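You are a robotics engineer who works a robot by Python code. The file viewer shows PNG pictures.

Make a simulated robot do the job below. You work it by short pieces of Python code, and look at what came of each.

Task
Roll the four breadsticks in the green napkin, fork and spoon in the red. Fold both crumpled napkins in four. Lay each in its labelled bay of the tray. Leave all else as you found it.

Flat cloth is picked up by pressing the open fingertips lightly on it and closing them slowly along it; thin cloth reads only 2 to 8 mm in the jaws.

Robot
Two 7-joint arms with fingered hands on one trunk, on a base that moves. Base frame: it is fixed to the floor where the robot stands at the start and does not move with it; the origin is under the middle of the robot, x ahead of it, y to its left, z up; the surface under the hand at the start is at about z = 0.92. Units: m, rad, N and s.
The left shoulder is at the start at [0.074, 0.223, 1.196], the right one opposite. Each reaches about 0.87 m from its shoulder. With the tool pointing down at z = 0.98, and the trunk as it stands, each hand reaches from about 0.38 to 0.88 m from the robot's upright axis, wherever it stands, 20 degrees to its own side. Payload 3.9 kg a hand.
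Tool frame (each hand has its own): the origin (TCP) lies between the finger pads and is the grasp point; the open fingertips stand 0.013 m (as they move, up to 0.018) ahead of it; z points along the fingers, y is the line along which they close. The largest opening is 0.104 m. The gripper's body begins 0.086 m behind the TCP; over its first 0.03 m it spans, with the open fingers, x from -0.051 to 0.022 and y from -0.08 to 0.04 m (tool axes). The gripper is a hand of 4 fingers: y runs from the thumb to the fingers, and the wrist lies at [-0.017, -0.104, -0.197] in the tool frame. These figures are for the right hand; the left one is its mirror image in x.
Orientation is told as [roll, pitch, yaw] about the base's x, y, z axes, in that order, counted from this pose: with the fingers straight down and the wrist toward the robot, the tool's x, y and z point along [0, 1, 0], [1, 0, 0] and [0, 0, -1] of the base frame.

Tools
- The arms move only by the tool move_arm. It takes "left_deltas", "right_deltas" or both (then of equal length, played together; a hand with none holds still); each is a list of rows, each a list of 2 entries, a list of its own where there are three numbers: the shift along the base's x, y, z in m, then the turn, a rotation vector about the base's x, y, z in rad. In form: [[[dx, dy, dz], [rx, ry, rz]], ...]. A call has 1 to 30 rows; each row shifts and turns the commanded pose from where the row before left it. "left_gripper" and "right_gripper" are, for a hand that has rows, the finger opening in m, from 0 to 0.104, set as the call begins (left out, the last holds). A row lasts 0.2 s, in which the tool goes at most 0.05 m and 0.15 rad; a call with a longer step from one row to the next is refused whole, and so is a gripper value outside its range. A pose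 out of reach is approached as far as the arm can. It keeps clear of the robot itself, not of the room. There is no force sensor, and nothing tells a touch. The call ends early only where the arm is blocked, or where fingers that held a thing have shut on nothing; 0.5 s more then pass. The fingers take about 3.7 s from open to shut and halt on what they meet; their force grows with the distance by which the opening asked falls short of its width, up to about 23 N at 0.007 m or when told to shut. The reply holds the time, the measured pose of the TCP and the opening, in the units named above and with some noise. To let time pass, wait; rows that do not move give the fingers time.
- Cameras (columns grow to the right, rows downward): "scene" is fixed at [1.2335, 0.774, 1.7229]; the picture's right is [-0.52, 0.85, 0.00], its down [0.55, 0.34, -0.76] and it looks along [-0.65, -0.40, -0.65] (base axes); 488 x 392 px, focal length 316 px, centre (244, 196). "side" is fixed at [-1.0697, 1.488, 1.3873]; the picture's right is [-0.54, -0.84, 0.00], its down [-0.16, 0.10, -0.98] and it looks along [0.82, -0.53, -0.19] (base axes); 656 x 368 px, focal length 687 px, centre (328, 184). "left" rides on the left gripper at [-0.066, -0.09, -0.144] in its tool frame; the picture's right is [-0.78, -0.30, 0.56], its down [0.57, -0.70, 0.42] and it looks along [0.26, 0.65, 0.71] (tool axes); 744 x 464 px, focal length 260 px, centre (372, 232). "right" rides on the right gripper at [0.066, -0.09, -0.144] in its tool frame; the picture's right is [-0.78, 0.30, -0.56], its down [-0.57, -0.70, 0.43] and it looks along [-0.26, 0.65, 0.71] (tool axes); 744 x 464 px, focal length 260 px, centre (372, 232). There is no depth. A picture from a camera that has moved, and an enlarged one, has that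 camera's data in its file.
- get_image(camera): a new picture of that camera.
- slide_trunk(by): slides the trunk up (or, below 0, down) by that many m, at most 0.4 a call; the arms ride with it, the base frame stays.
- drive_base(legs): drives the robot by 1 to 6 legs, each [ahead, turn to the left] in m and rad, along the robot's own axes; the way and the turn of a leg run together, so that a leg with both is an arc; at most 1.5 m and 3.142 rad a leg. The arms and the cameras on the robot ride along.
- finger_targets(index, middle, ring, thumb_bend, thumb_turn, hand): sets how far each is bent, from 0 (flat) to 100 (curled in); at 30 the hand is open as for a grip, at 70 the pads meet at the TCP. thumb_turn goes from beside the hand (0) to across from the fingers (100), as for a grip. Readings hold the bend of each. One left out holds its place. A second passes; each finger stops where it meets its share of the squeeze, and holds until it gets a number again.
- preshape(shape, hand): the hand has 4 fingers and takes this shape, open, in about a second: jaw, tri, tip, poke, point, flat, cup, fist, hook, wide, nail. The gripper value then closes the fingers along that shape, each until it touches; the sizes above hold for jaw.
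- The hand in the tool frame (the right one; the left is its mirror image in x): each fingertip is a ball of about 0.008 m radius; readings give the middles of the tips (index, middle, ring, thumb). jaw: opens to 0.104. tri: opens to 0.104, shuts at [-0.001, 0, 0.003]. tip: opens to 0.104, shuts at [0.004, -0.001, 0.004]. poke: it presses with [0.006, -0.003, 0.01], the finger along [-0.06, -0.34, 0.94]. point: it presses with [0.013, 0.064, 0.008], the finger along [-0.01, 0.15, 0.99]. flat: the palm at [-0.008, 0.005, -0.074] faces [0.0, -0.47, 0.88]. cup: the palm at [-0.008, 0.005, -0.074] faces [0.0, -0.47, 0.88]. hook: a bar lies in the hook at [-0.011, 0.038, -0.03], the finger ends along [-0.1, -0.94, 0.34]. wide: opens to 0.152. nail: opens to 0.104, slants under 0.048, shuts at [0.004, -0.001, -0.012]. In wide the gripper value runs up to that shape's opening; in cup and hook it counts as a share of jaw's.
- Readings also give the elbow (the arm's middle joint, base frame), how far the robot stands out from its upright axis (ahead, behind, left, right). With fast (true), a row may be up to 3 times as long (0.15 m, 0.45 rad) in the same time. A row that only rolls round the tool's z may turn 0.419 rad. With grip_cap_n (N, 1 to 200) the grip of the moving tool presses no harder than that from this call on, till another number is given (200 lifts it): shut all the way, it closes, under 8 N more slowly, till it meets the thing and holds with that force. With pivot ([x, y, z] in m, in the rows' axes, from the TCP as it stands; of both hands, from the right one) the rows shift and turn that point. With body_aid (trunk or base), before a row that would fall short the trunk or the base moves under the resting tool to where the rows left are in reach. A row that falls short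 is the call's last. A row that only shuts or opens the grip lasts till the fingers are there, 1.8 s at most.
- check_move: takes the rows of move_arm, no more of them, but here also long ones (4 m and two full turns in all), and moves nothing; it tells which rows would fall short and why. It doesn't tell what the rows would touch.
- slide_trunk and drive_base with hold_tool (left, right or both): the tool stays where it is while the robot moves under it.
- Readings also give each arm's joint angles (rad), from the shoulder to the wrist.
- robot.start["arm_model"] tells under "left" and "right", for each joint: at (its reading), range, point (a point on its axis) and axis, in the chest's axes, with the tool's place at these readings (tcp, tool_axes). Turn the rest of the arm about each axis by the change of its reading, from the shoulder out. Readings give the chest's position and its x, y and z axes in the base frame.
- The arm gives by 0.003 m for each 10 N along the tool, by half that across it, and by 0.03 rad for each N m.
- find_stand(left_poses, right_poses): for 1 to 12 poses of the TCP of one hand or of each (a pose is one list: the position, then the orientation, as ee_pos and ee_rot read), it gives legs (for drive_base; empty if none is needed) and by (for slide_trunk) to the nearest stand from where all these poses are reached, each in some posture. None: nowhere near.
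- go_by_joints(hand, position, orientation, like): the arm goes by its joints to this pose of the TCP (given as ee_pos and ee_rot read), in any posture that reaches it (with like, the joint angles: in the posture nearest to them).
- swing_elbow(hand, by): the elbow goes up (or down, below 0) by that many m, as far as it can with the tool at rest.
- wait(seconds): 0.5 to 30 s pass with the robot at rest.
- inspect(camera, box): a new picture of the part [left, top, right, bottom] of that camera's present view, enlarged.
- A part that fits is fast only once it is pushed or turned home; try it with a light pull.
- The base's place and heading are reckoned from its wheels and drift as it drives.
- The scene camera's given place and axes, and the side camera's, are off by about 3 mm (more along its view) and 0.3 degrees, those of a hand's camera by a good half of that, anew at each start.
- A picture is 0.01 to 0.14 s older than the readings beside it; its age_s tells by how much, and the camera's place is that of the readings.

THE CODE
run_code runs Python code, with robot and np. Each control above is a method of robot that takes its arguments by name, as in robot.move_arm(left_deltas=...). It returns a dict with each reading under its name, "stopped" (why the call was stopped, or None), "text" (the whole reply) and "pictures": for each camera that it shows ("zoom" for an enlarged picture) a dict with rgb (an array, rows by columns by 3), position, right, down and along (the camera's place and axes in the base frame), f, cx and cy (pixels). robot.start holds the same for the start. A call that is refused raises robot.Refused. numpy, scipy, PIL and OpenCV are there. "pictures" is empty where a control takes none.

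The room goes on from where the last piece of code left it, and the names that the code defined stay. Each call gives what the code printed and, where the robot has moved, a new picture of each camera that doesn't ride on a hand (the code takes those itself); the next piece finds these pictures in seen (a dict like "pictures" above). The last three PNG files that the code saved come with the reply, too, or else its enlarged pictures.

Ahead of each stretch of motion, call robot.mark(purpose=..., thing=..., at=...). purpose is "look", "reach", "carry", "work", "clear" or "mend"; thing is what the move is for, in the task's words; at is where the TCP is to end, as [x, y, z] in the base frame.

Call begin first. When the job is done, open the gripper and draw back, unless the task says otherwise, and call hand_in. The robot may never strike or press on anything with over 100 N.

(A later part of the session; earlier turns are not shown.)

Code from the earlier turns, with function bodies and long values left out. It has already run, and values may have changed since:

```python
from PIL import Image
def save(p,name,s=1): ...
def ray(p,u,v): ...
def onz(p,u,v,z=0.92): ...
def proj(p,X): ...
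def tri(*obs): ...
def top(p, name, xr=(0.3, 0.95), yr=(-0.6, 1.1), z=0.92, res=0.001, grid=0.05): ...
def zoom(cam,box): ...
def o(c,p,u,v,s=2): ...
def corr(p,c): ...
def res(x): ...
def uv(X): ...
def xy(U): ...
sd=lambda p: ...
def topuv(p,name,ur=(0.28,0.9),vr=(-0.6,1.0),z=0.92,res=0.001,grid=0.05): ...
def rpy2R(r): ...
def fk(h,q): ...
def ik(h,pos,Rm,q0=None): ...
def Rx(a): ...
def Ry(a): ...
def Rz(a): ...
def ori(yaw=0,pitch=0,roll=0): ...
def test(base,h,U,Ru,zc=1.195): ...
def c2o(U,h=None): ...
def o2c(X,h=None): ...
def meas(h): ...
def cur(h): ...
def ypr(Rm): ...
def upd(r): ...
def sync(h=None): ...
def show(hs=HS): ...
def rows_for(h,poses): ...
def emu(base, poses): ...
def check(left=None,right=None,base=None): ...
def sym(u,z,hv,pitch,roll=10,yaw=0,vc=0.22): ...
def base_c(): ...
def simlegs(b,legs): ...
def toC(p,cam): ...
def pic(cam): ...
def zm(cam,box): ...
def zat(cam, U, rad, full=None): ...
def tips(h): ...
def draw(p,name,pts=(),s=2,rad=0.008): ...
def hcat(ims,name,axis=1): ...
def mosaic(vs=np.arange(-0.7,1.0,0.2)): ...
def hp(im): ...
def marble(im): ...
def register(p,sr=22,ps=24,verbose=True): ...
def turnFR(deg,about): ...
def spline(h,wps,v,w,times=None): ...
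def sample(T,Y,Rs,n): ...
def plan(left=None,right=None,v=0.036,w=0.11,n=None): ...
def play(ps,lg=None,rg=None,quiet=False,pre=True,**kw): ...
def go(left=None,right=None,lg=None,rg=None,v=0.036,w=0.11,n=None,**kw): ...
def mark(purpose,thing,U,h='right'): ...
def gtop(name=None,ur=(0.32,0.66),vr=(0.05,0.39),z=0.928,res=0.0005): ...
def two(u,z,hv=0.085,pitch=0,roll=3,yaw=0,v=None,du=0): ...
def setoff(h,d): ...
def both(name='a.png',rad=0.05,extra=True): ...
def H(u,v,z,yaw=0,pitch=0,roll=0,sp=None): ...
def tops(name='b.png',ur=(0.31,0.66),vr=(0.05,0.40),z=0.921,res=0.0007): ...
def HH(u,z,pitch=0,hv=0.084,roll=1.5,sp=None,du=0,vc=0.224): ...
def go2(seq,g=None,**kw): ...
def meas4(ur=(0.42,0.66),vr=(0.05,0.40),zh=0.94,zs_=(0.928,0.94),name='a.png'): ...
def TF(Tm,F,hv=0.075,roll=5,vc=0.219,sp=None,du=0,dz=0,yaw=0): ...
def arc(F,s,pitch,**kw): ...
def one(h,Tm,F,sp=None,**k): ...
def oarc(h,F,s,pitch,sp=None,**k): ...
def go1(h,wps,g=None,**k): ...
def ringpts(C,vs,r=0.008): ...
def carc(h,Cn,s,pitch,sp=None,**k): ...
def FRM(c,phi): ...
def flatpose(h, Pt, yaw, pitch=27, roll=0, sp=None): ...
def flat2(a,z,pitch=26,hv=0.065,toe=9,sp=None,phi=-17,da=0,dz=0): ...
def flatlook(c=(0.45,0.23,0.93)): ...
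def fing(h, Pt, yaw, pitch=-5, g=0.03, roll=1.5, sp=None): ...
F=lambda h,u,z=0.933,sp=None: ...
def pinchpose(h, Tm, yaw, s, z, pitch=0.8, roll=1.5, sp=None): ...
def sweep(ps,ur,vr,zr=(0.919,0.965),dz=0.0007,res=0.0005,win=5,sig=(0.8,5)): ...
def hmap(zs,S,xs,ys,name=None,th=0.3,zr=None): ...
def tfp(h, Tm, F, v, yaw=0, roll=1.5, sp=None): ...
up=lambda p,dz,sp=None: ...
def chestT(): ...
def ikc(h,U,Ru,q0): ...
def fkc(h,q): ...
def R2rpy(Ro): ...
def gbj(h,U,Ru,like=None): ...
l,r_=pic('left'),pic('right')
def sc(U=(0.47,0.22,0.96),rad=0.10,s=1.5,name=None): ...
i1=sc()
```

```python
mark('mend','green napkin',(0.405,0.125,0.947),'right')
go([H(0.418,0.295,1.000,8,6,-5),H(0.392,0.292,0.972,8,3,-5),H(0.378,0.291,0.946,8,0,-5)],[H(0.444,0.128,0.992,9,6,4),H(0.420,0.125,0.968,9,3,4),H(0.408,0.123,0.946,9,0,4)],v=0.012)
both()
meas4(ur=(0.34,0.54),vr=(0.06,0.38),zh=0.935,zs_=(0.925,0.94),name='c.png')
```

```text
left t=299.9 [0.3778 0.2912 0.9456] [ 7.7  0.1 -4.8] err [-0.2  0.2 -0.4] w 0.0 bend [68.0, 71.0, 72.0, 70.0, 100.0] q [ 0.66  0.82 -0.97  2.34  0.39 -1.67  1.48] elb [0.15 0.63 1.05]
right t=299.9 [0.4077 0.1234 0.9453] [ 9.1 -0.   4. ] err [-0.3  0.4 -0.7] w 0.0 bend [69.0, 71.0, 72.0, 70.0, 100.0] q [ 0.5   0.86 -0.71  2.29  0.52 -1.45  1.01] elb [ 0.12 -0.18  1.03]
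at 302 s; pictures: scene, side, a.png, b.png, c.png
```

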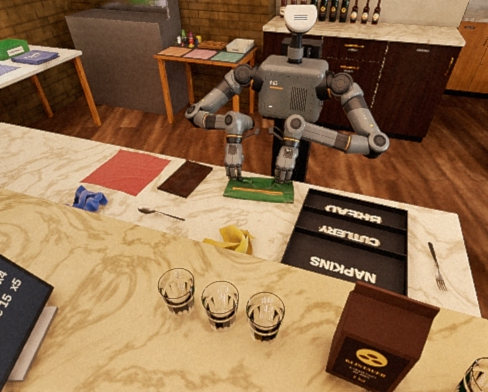

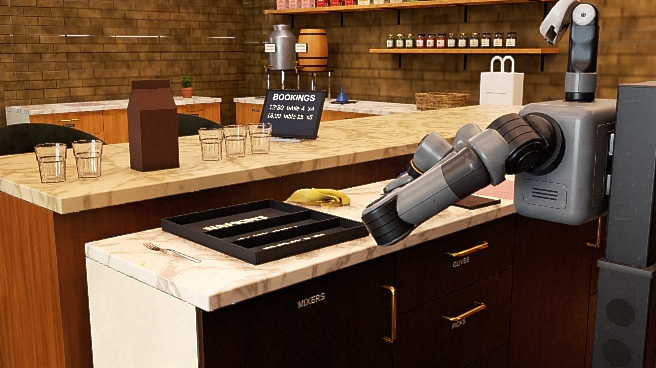

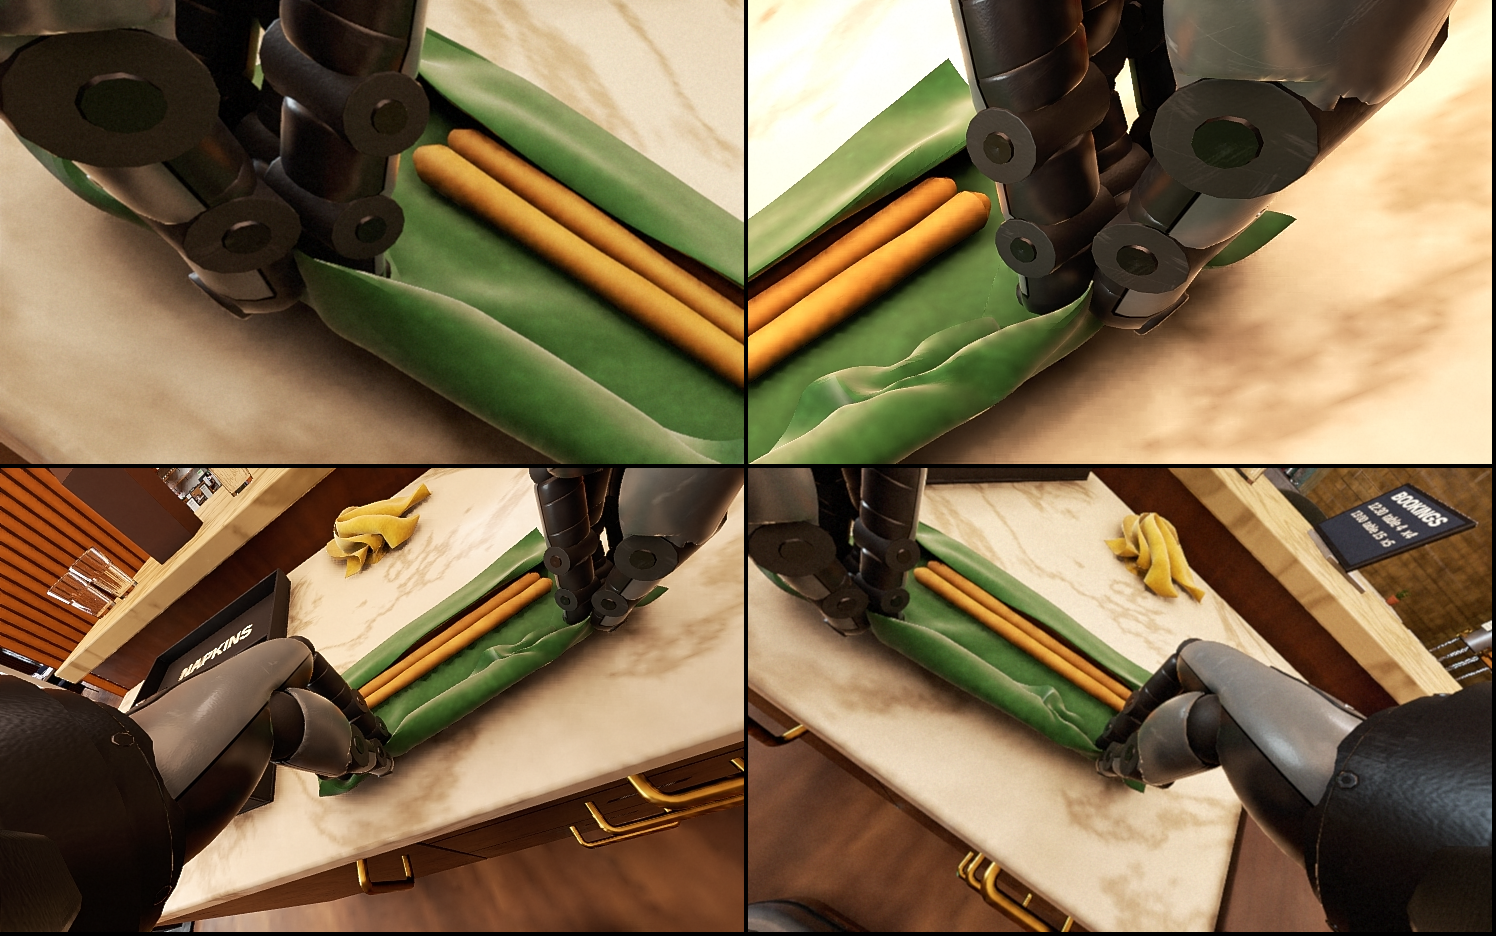

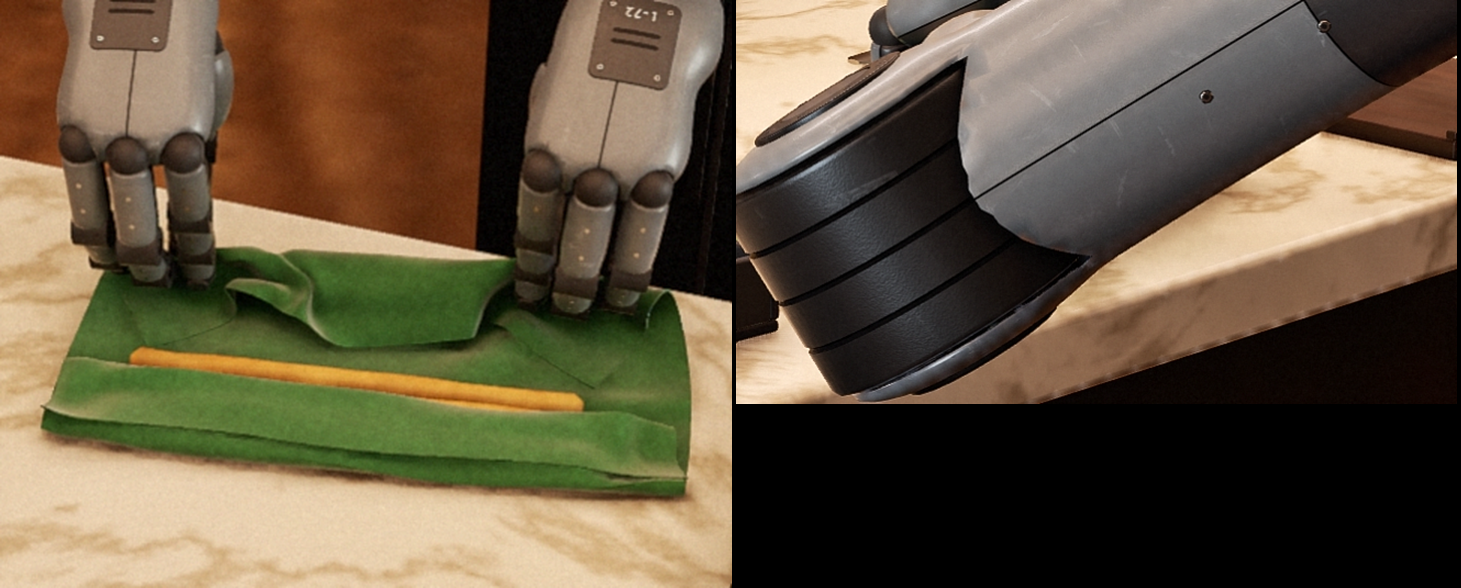

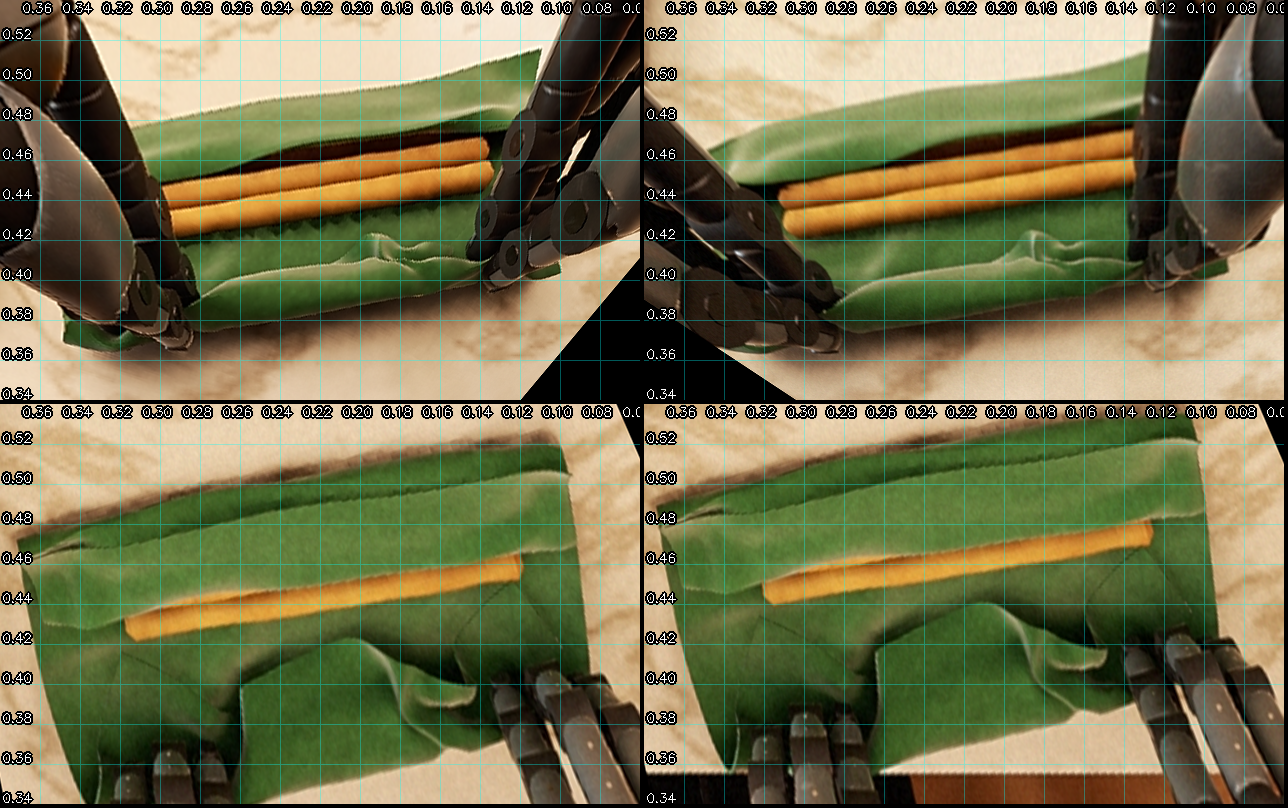

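```python
mark('clear','green napkin',(0.47,0.10,0.98),'right')
go2([(H(0.378,0.291,0.947,8,0,-5),H(0.408,0.123,0.947,9,0,4))],g=0.018,n=2,quiet=True)
go2([(H(0.380,0.293,0.973,8,2,-4),H(0.410,0.122,0.973,9,2,3)),(H(0.43,0.335,0.985,9,15,-1.5),H(0.47,0.108,0.985,9,15,1.5))],g=0.022,v=0.025)
both()
meas4(ur=(0.34,0.54),vr=(0.06,0.38),zh=0.94,zs_=(0.925,0.94),name='c.png')
x=register(pic('left'));x=register(pic('right'))
```

```text
left t=304.2 [0.4303 0.3357 0.9849] [ 8.9 15.1 -1.4] err [ 0.3  0.7 -0.1] w 0.0217 bend [62.0, 62.0, 61.0, 62.0, 100.0] q [ 0.69  0.94 -0.97  2.31  0.19 -1.58  1.46] elb [0.15 0.65 1.07]
right t=304.2 [0.471  0.1081 0.9847] [ 8.8 14.9  1.3] err [ 1.   0.1 -0.3] w 0.023 bend [62.0, 62.0, 62.0, 61.0, 100.0] q [ 0.51  0.87 -0.69  2.22  0.32 -1.28  0.98] elb [ 0.12 -0.19  1.04]
n 54 span [0.65 0.05] [0.73 0.37] median shift mm [  8.4 -12.1] cam mm [-3.6  1.5  5.6] rot deg [-0.88 -0.04 -0.88] rms 0.36
n 37 span [0.45 0.03] [0.73 0.37] median shift mm [-2.6  1. ] cam mm [ 1.1  0.8 -1.4] rot deg [0.01 0.03 0.28] rms 0.2
at 304 s; pictures: scene, side, a.png, b.png, c.png
```

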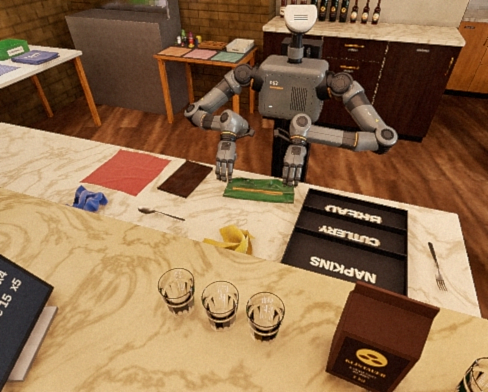

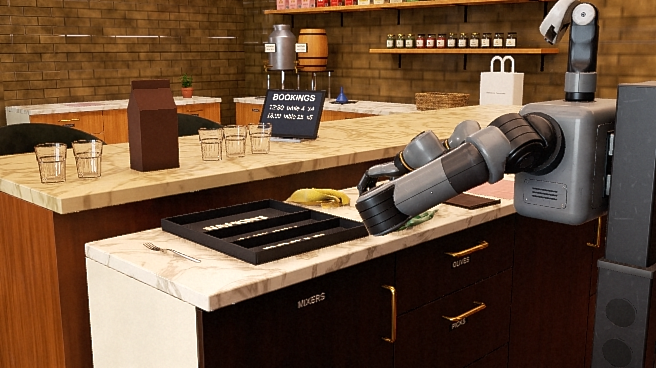

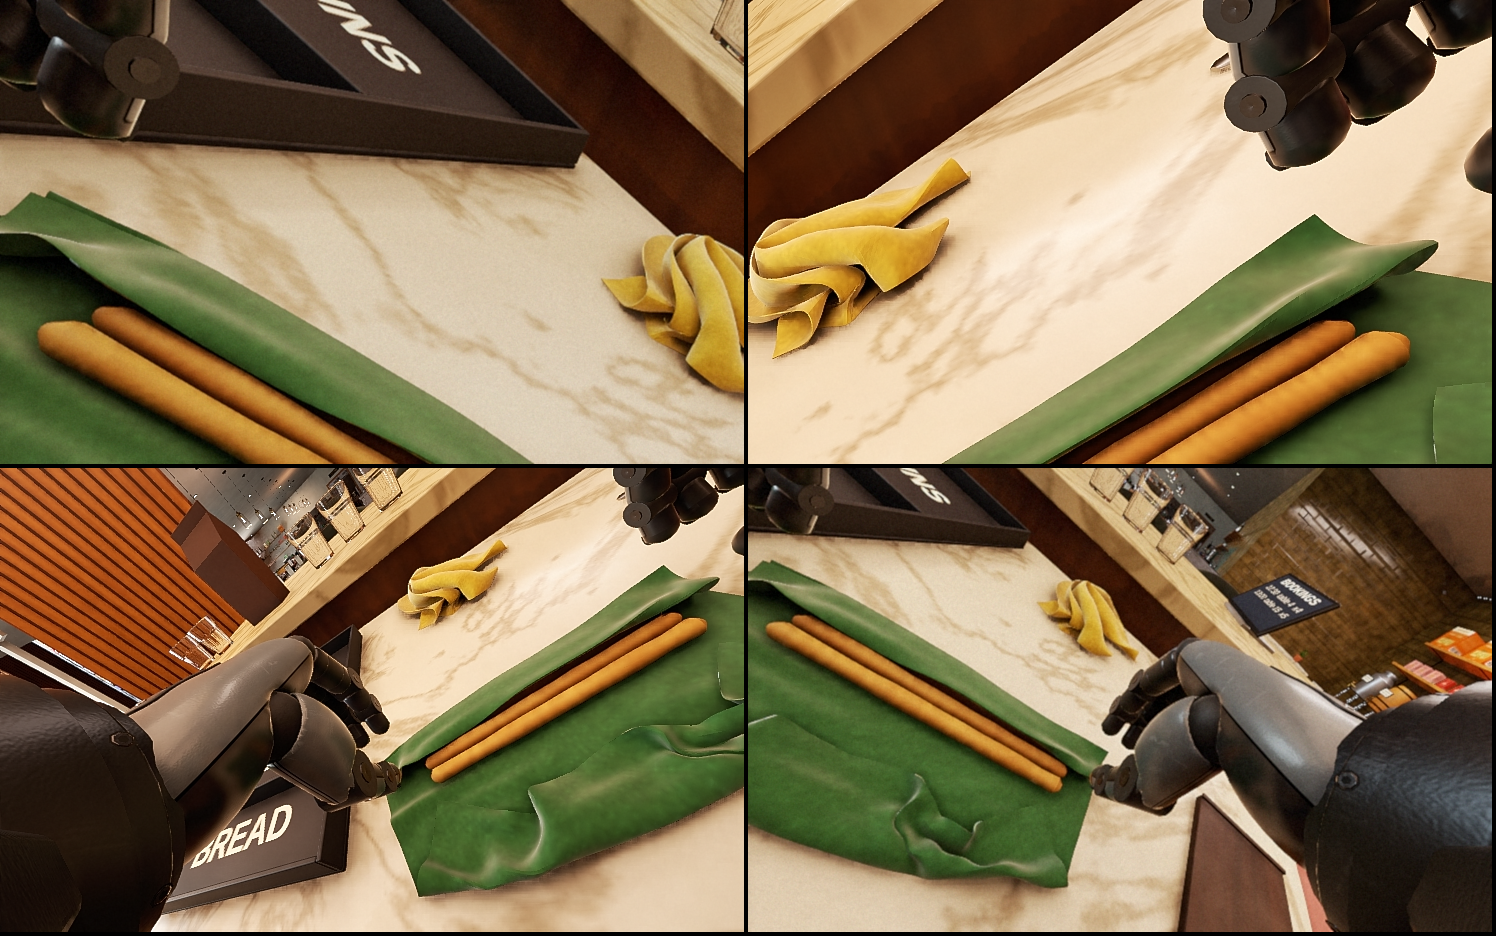

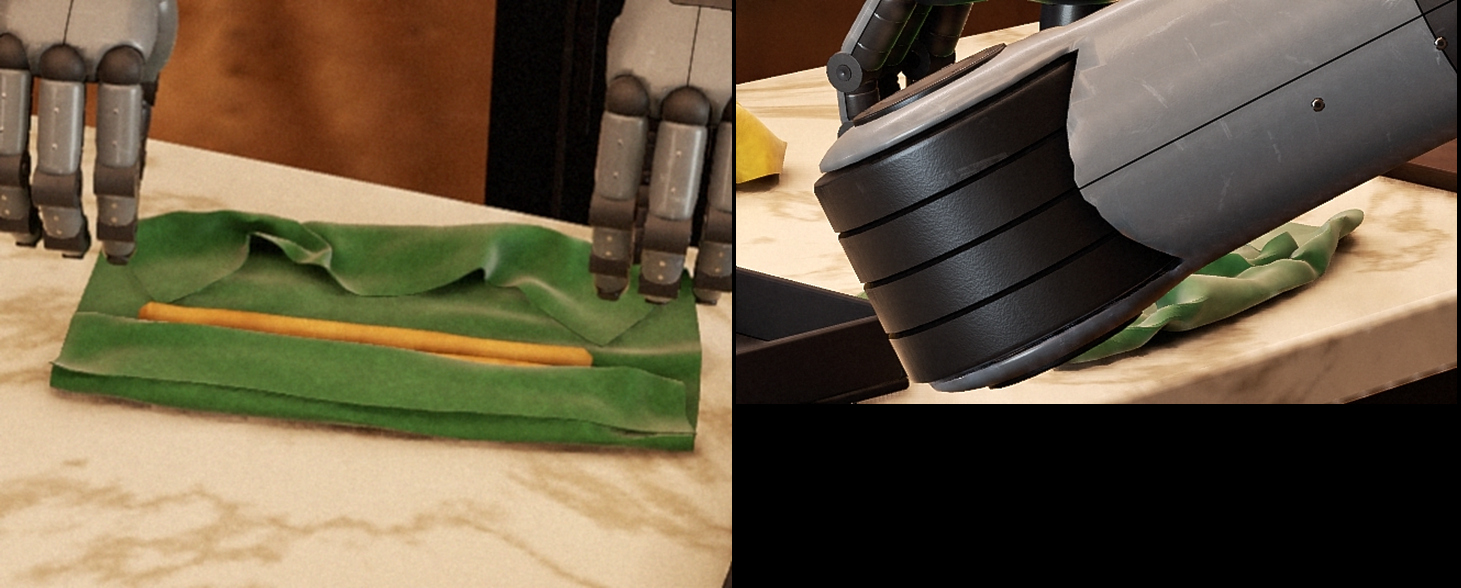

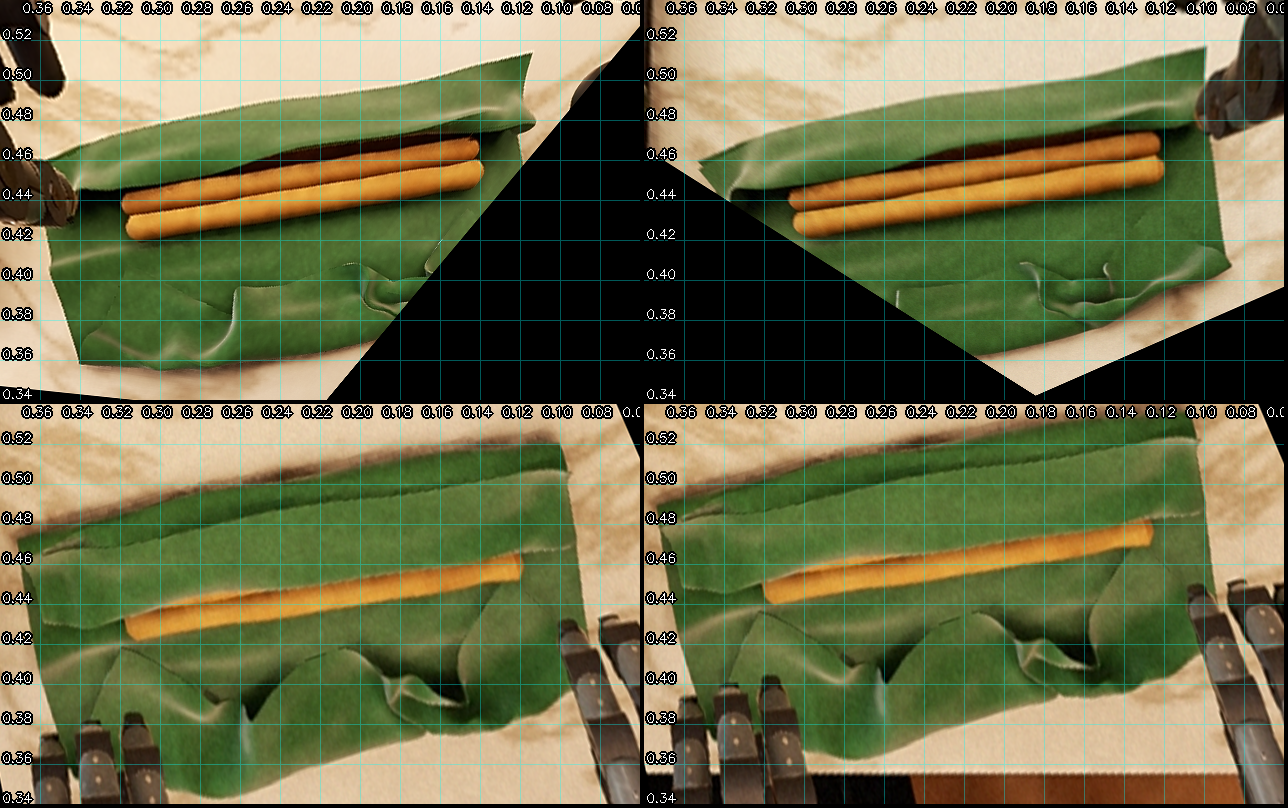

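```python
mark('reach','green napkin',(0.488,0.108,0.942),'right')
pl,g=tfp('left',(0.428,0.9325),(0.462,0.9515),0.340,9,1.5,0.4)
pr,g=tfp('right',(0.462,0.9345),(0.496,0.9535),0.106,9,1.5,0.4)
go2([(up(pl,0.018),up(pr,0.018)),(pl,pr)],g=g,v=0.02)
print(np.round(tips('left'),4));print(np.round(tips('right'),4))
def hands(rad=0.035):
    l,r_=pic('left'),pic('right')
    return hcat([draw(zat('left',meas('left')[0]+[0,-0.01,0],rad,l),None,[],1),draw(zat('right',meas('right')[0]+[0,0.01,0],rad,r_),None,[],1)],None)
i1=hcat([sc((0.46,0.33,0.945),0.04,1.4),sc((0.49,0.12,0.945),0.04,1.4)],None)
pl2=H(0.454,0.342,0.941,9,30,-1.5); pr2=H(0.488,0.108,0.942,9,30,1.5)
go2([(pl2,pr2)],g=0.0,n=4,grip_cap_n=20)
i2=hcat([sc((0.46,0.33,0.945),0.04,1.4),sc((0.49,0.12,0.945),0.04,1.4)],None)
hcat([i1,i2],'a.png',0); Image.fromarray(hands()).save('b.png')
```

```text
left t=305.4 [0.4429 0.3398 0.9443] [ 8.9 30.4 -1.4] err [-0.3 -0.2 -0.7] w 0.0217 bend [62.0, 62.0, 61.0, 62.0, 100.0] q [ 0.6   0.95 -1.17  2.2  -0.3  -1.42  1.63] elb [0.12 0.66 1.06]
right t=305.4 [0.4764 0.1061 0.9464] [ 9.5 30.2  1.2] err [-0.9  0.1 -0.6] w 0.023 bend [62.0, 62.0, 61.0, 61.0, 100.0] q [ 0.28  0.83 -0.74  2.14 -0.18 -0.93  1.12] elb [ 0.06 -0.19  1.  ]
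[[0.4614 0.3343 0.9509]
 [0.4595 0.3535 0.9501]
 [0.4555 0.3728 0.9528]
 [0.4276 0.3366 0.9322]]
[[0.4928 0.1169 0.9529]
 [0.4967 0.098  0.9514]
 [0.4982 0.0778 0.9552]
 [0.4616 0.1039 0.9332]]
left t=306.7 [0.4541 0.3418 0.9408] [ 8.9 30.3 -1.4] err [ 0.1 -0.2 -0.2] w 0.0 bend [67.0, 71.0, 71.0, 70.0, 100.0] q [ 0.61  0.94 -1.16  2.17 -0.28 -1.4   1.63] elb [0.12 0.66 1.06]
right t=306.7 [0.488  0.1086 0.9419] [ 9.3 30.2  1.2] err [-0.   0.6 -0.1] w 0.0 bend [69.0, 71.0, 71.0, 70.0, 100.0] q [ 0.3   0.81 -0.74  2.1  -0.18 -0.92  1.12] elb [ 0.07 -0.18  1.  ]
at 308 s; pictures: scene, side, a.png, b.png
```

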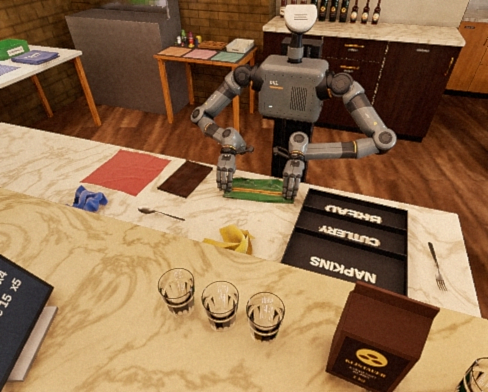

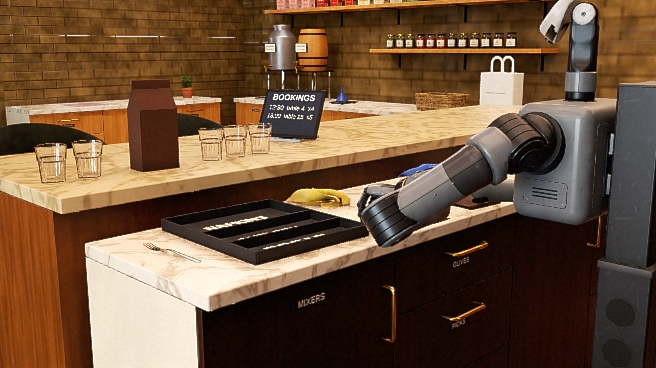

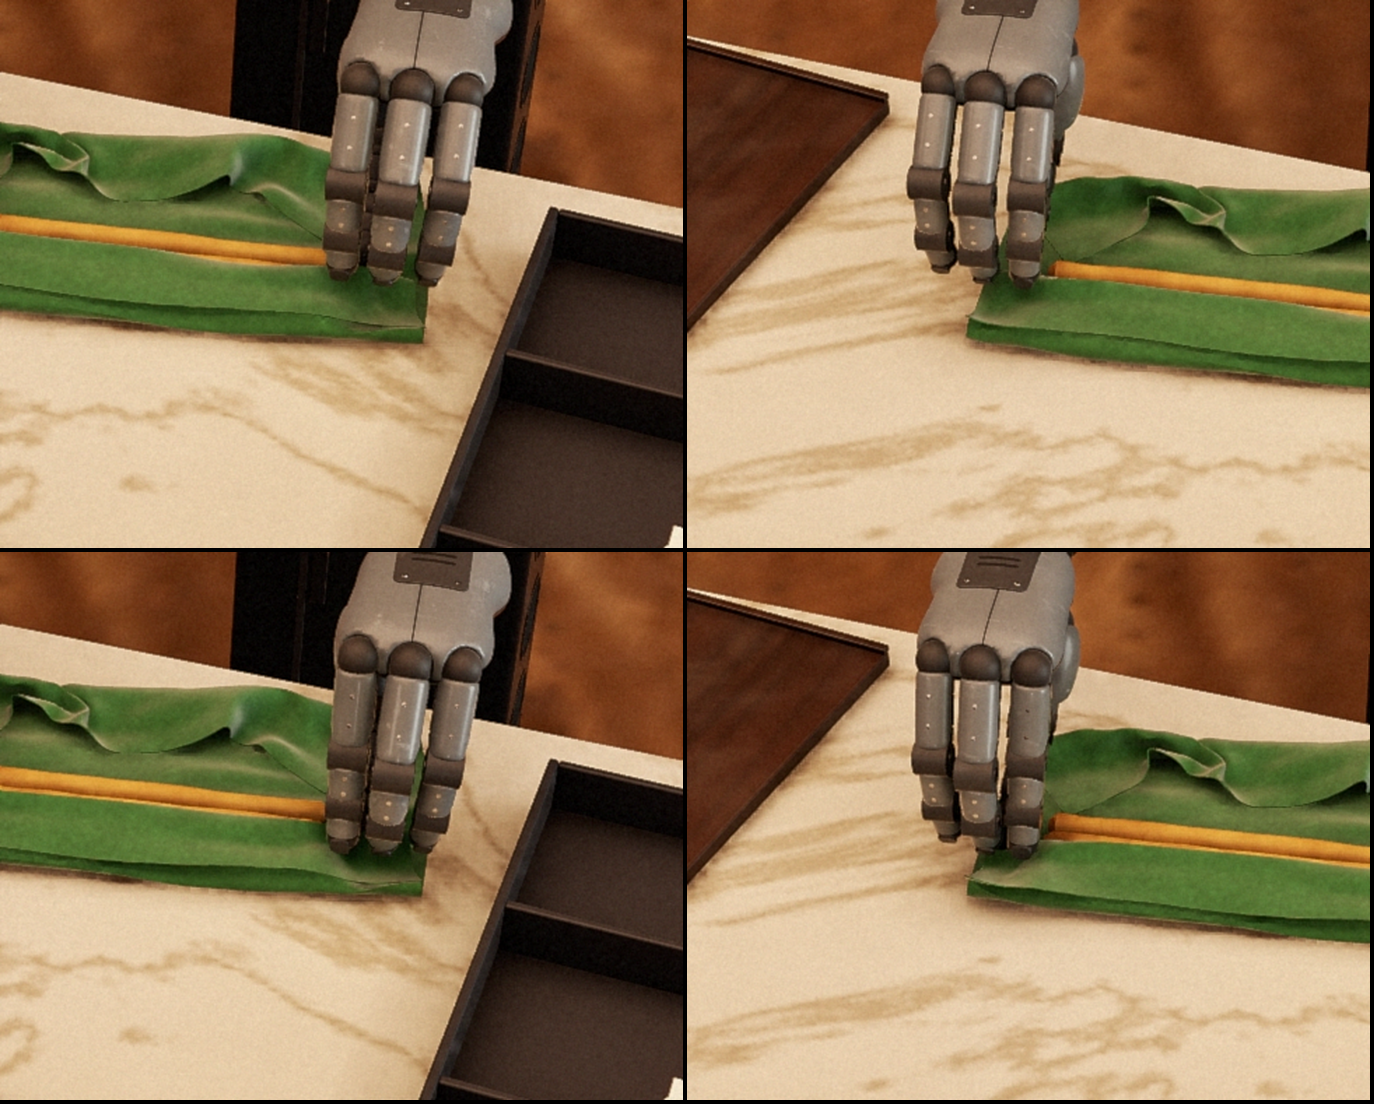

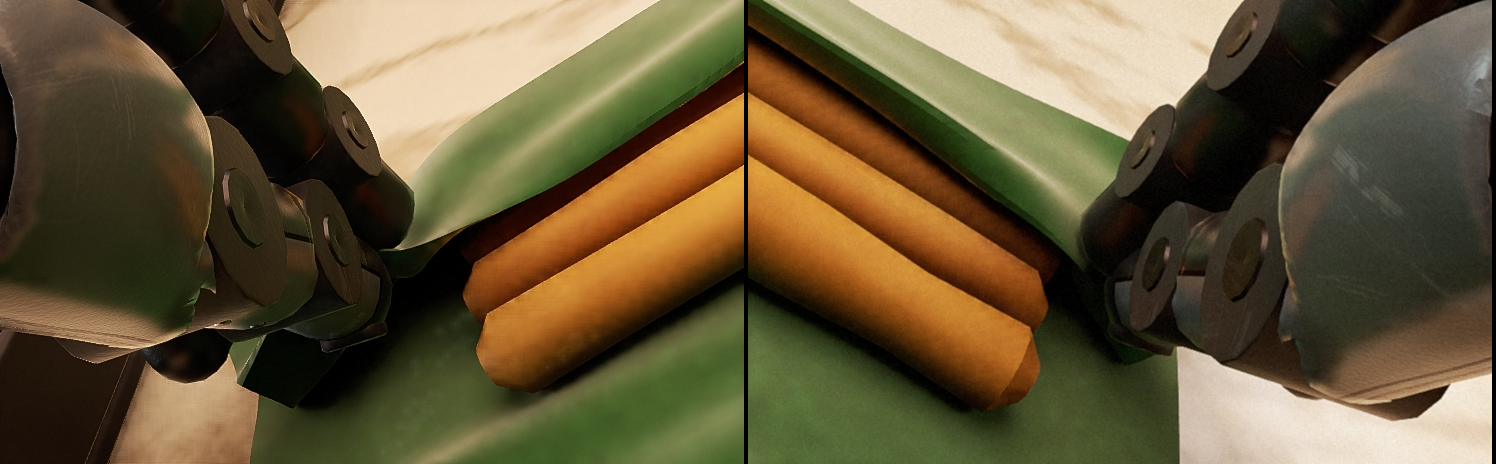

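```python
mark('work','green napkin',(0.503,0.110,0.964),'right')
go([H(0.469,0.344,0.963,9,26,-1.5)],[H(0.503,0.110,0.964,9,26,1.5)],v=0.01)
hcat([hands(),sc((0.48,0.225,0.95),0.11)],'a.png',0);
```

```text
left t=309.3 [0.4684 0.3438 0.9624] [ 9.1 26.  -1.7] err [-0.6 -0.2 -0.6] w 0.0 bend [68.0, 70.0, 72.0, 70.0, 100.0] q [ 0.66  0.94 -1.08  2.18 -0.1  -1.41  1.55] elb [0.14 0.65 1.07]
right t=309.3 [0.5029 0.1102 0.9638] [ 8.9 26.1  1.4] err [-0.1  0.2 -0.2] w 0.0 bend [70.0, 71.0, 72.0, 70.0, 100.0] q [ 0.42  0.82 -0.73  2.1   0.01 -1.02  1.05] elb [ 0.1  -0.18  1.02]
at 310 s; pictures: scene, side, a.png
```

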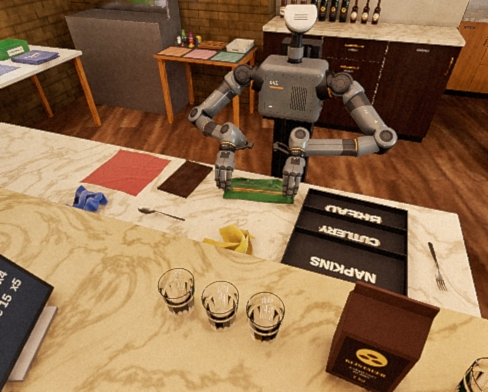

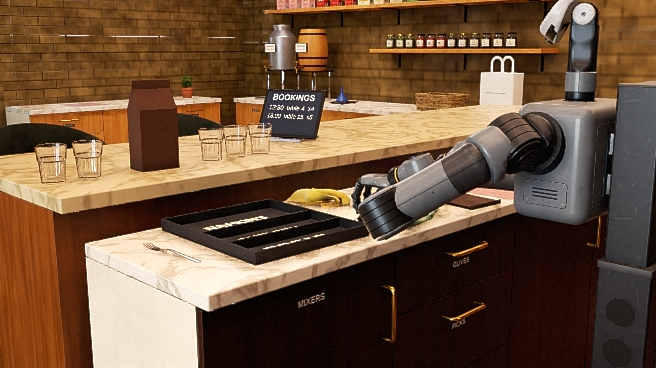

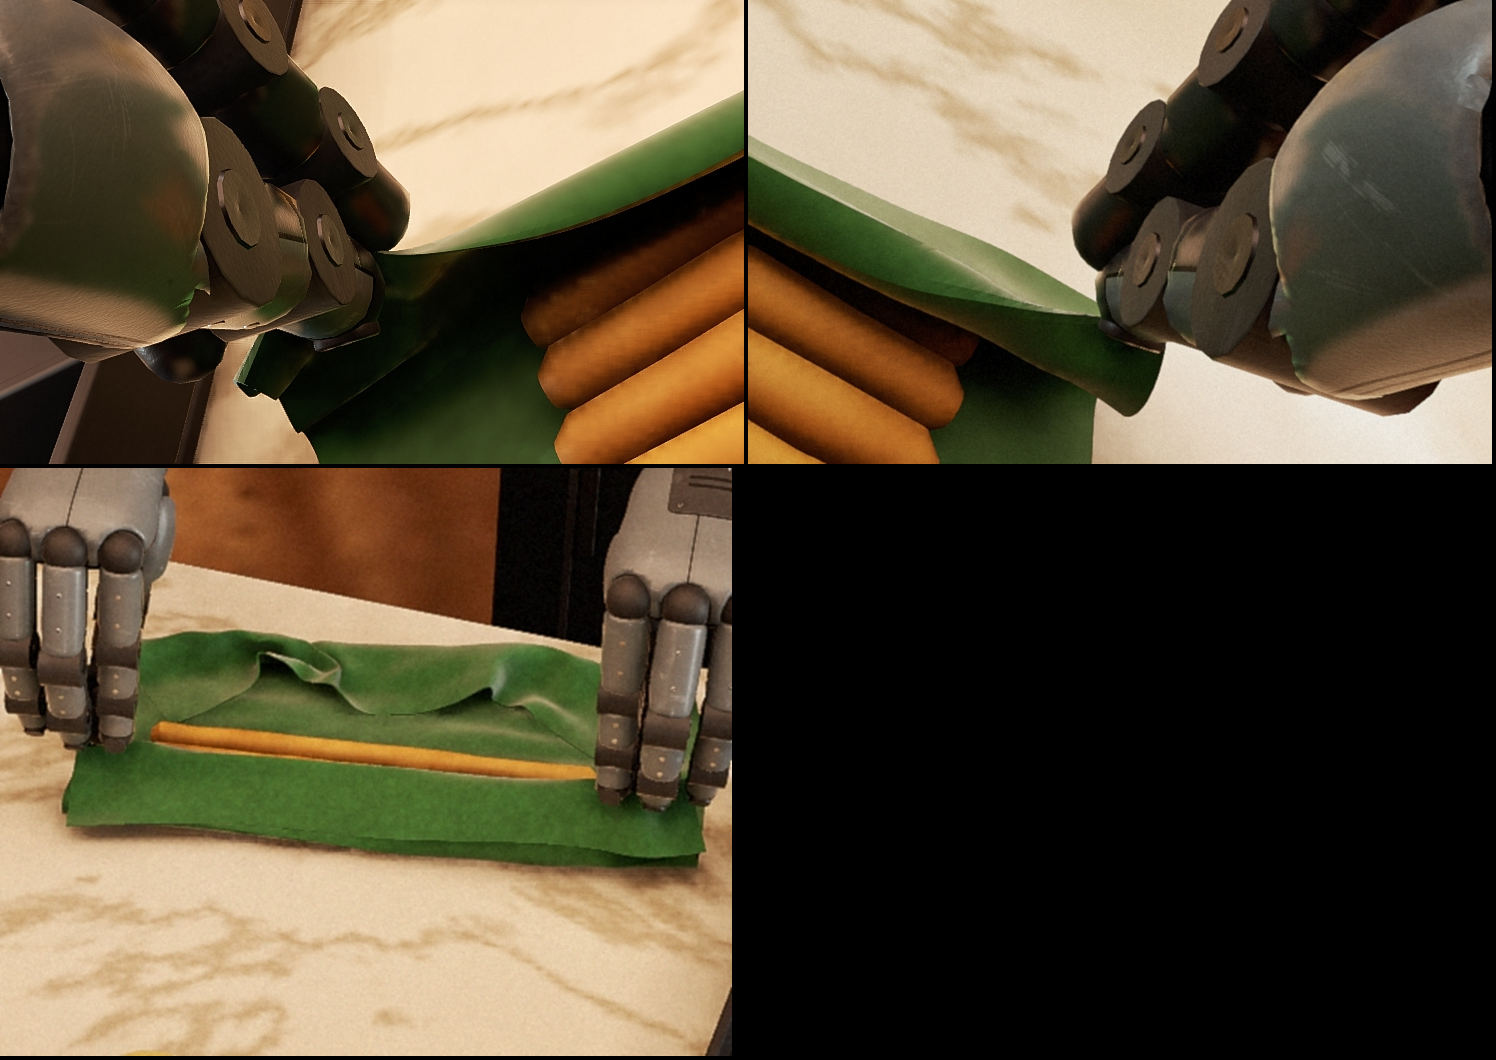

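```python
meas4(ur=(0.42,0.56),vr=(0.06,0.38),zh=0.945,zs_=(0.93,0.945),name='a.png'); print(l['position'],r_['position'])
```

```text
[0.3112 0.227  1.1287] [0.3211 0.1646 1.122 ]
at 312 s; pictures: a.png
```

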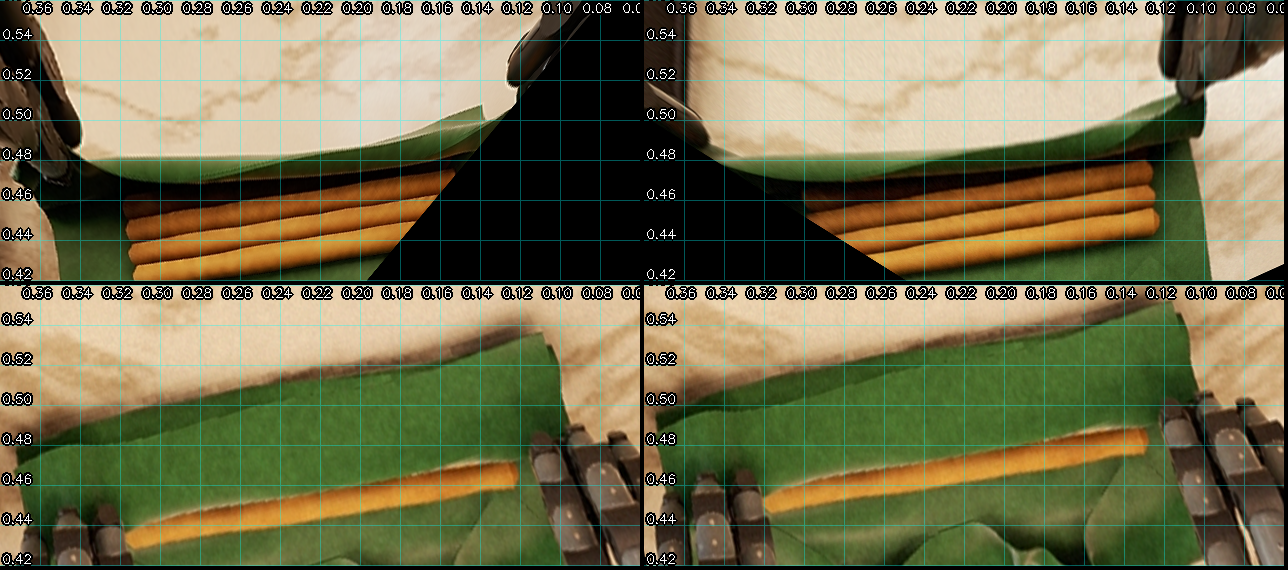

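```python
mark('mend','green napkin',(0.498,0.120,0.946),'right')
go1('right',[H(0.499,0.118,0.966,10,10,1.5)],g=0.024,n=4,quiet=True)
go1('right',[H(0.498,0.120,0.9462,10,5,1.5)],n=3)
i1=hands()
go1('right',[H(0.499,0.120,0.9462,10,5,1.5)],g=0.0,n=4,grip_cap_n=20)
hcat([i1,hands()],'a.png',0);
```

```text
right t=314.2 [0.4984 0.1204 0.9469] [9.9 4.9 1.4] err [0.4 0.4 0.7] w 0.0228 bend [60.0, 61.0, 61.0, 61.0, 100.0] q [ 0.65  0.79 -0.75  2.    0.5  -1.31  0.91] elb [ 0.15 -0.16  1.04]
right t=317.0 [0.4995 0.1199 0.9459] [9.9 4.9 1.4] err [ 0.5 -0.1 -0.3] w 0.0 bend [69.0, 72.0, 72.0, 70.0, 100.0] q [ 0.65  0.79 -0.75  2.    0.5  -1.3   0.9 ] elb [ 0.15 -0.16  1.04]
at 317 s; pictures: scene, side, a.png
```

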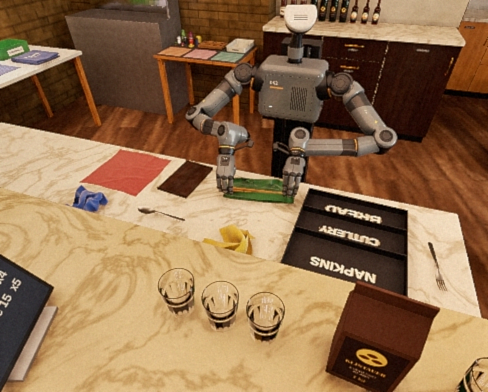

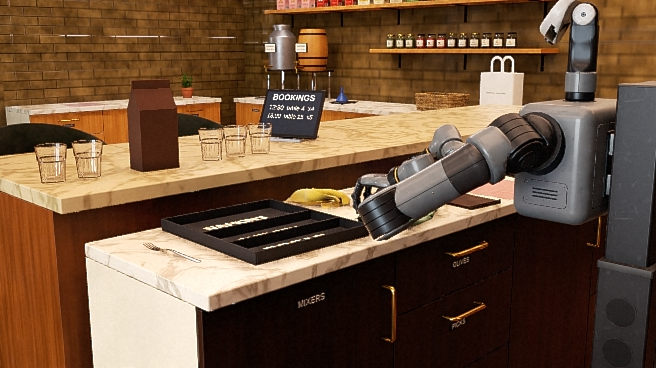

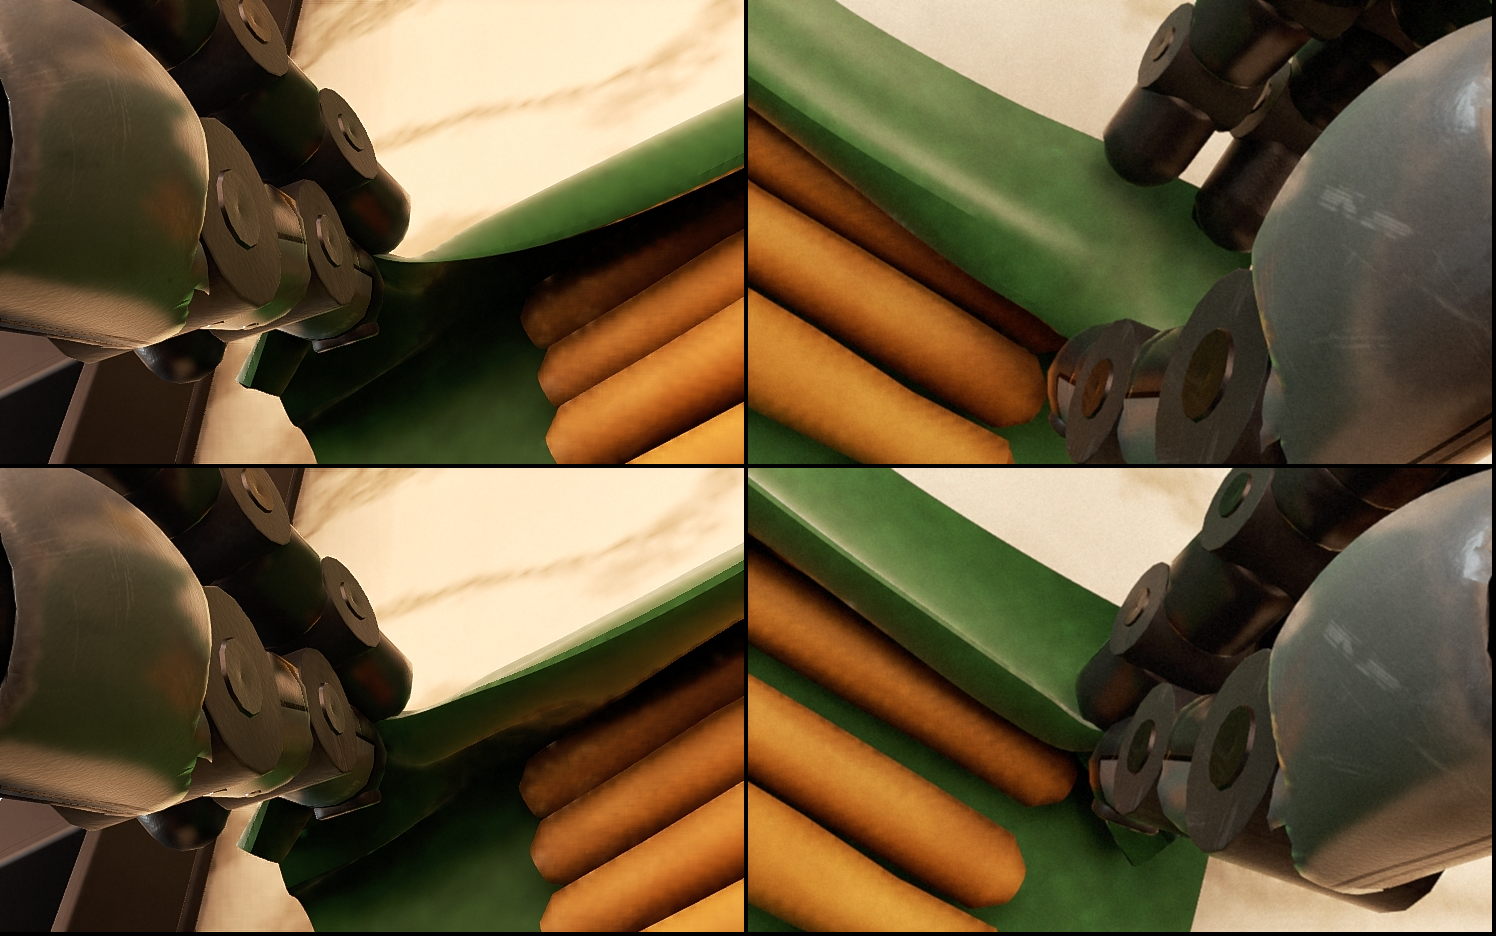

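```python
mark('work','green napkin',(0.585,0.122,0.958),'right')
go([H(0.495,0.347,0.966,8,24,-1.5),H(0.535,0.349,0.960,5,24,-1.5),H(0.578,0.348,0.958,1,24,-1.5)],[H(0.525,0.122,0.964,8,14,1.5),H(0.560,0.123,0.960,5,18,1.5),H(0.584,0.120,0.958,1,20,1.5)],v=0.018)
both()
```

```text
left t=319.2 [0.5785 0.348  0.9584] [ 0.8 23.8 -1.3] err [ 0.5 -0.   0.4] w 0.0 bend [69.0, 70.0, 72.0, 70.0, 100.0] q [ 0.82  0.88 -1.05  1.81  0.12 -1.04  1.37] elb [0.17 0.63 1.09]
right t=319.2 [0.5846 0.1203 0.9577] [ 1.3 20.1  1.6] err [ 0.6  0.3 -0.3] w 0.0 bend [69.0, 72.0, 72.0, 70.0, 100.0] q [ 0.69  0.67 -0.8   1.75  0.14 -1.11  1.07] elb [ 0.17 -0.13  1.03]
at 319 s; pictures: scene, side, a.png, b.png
```

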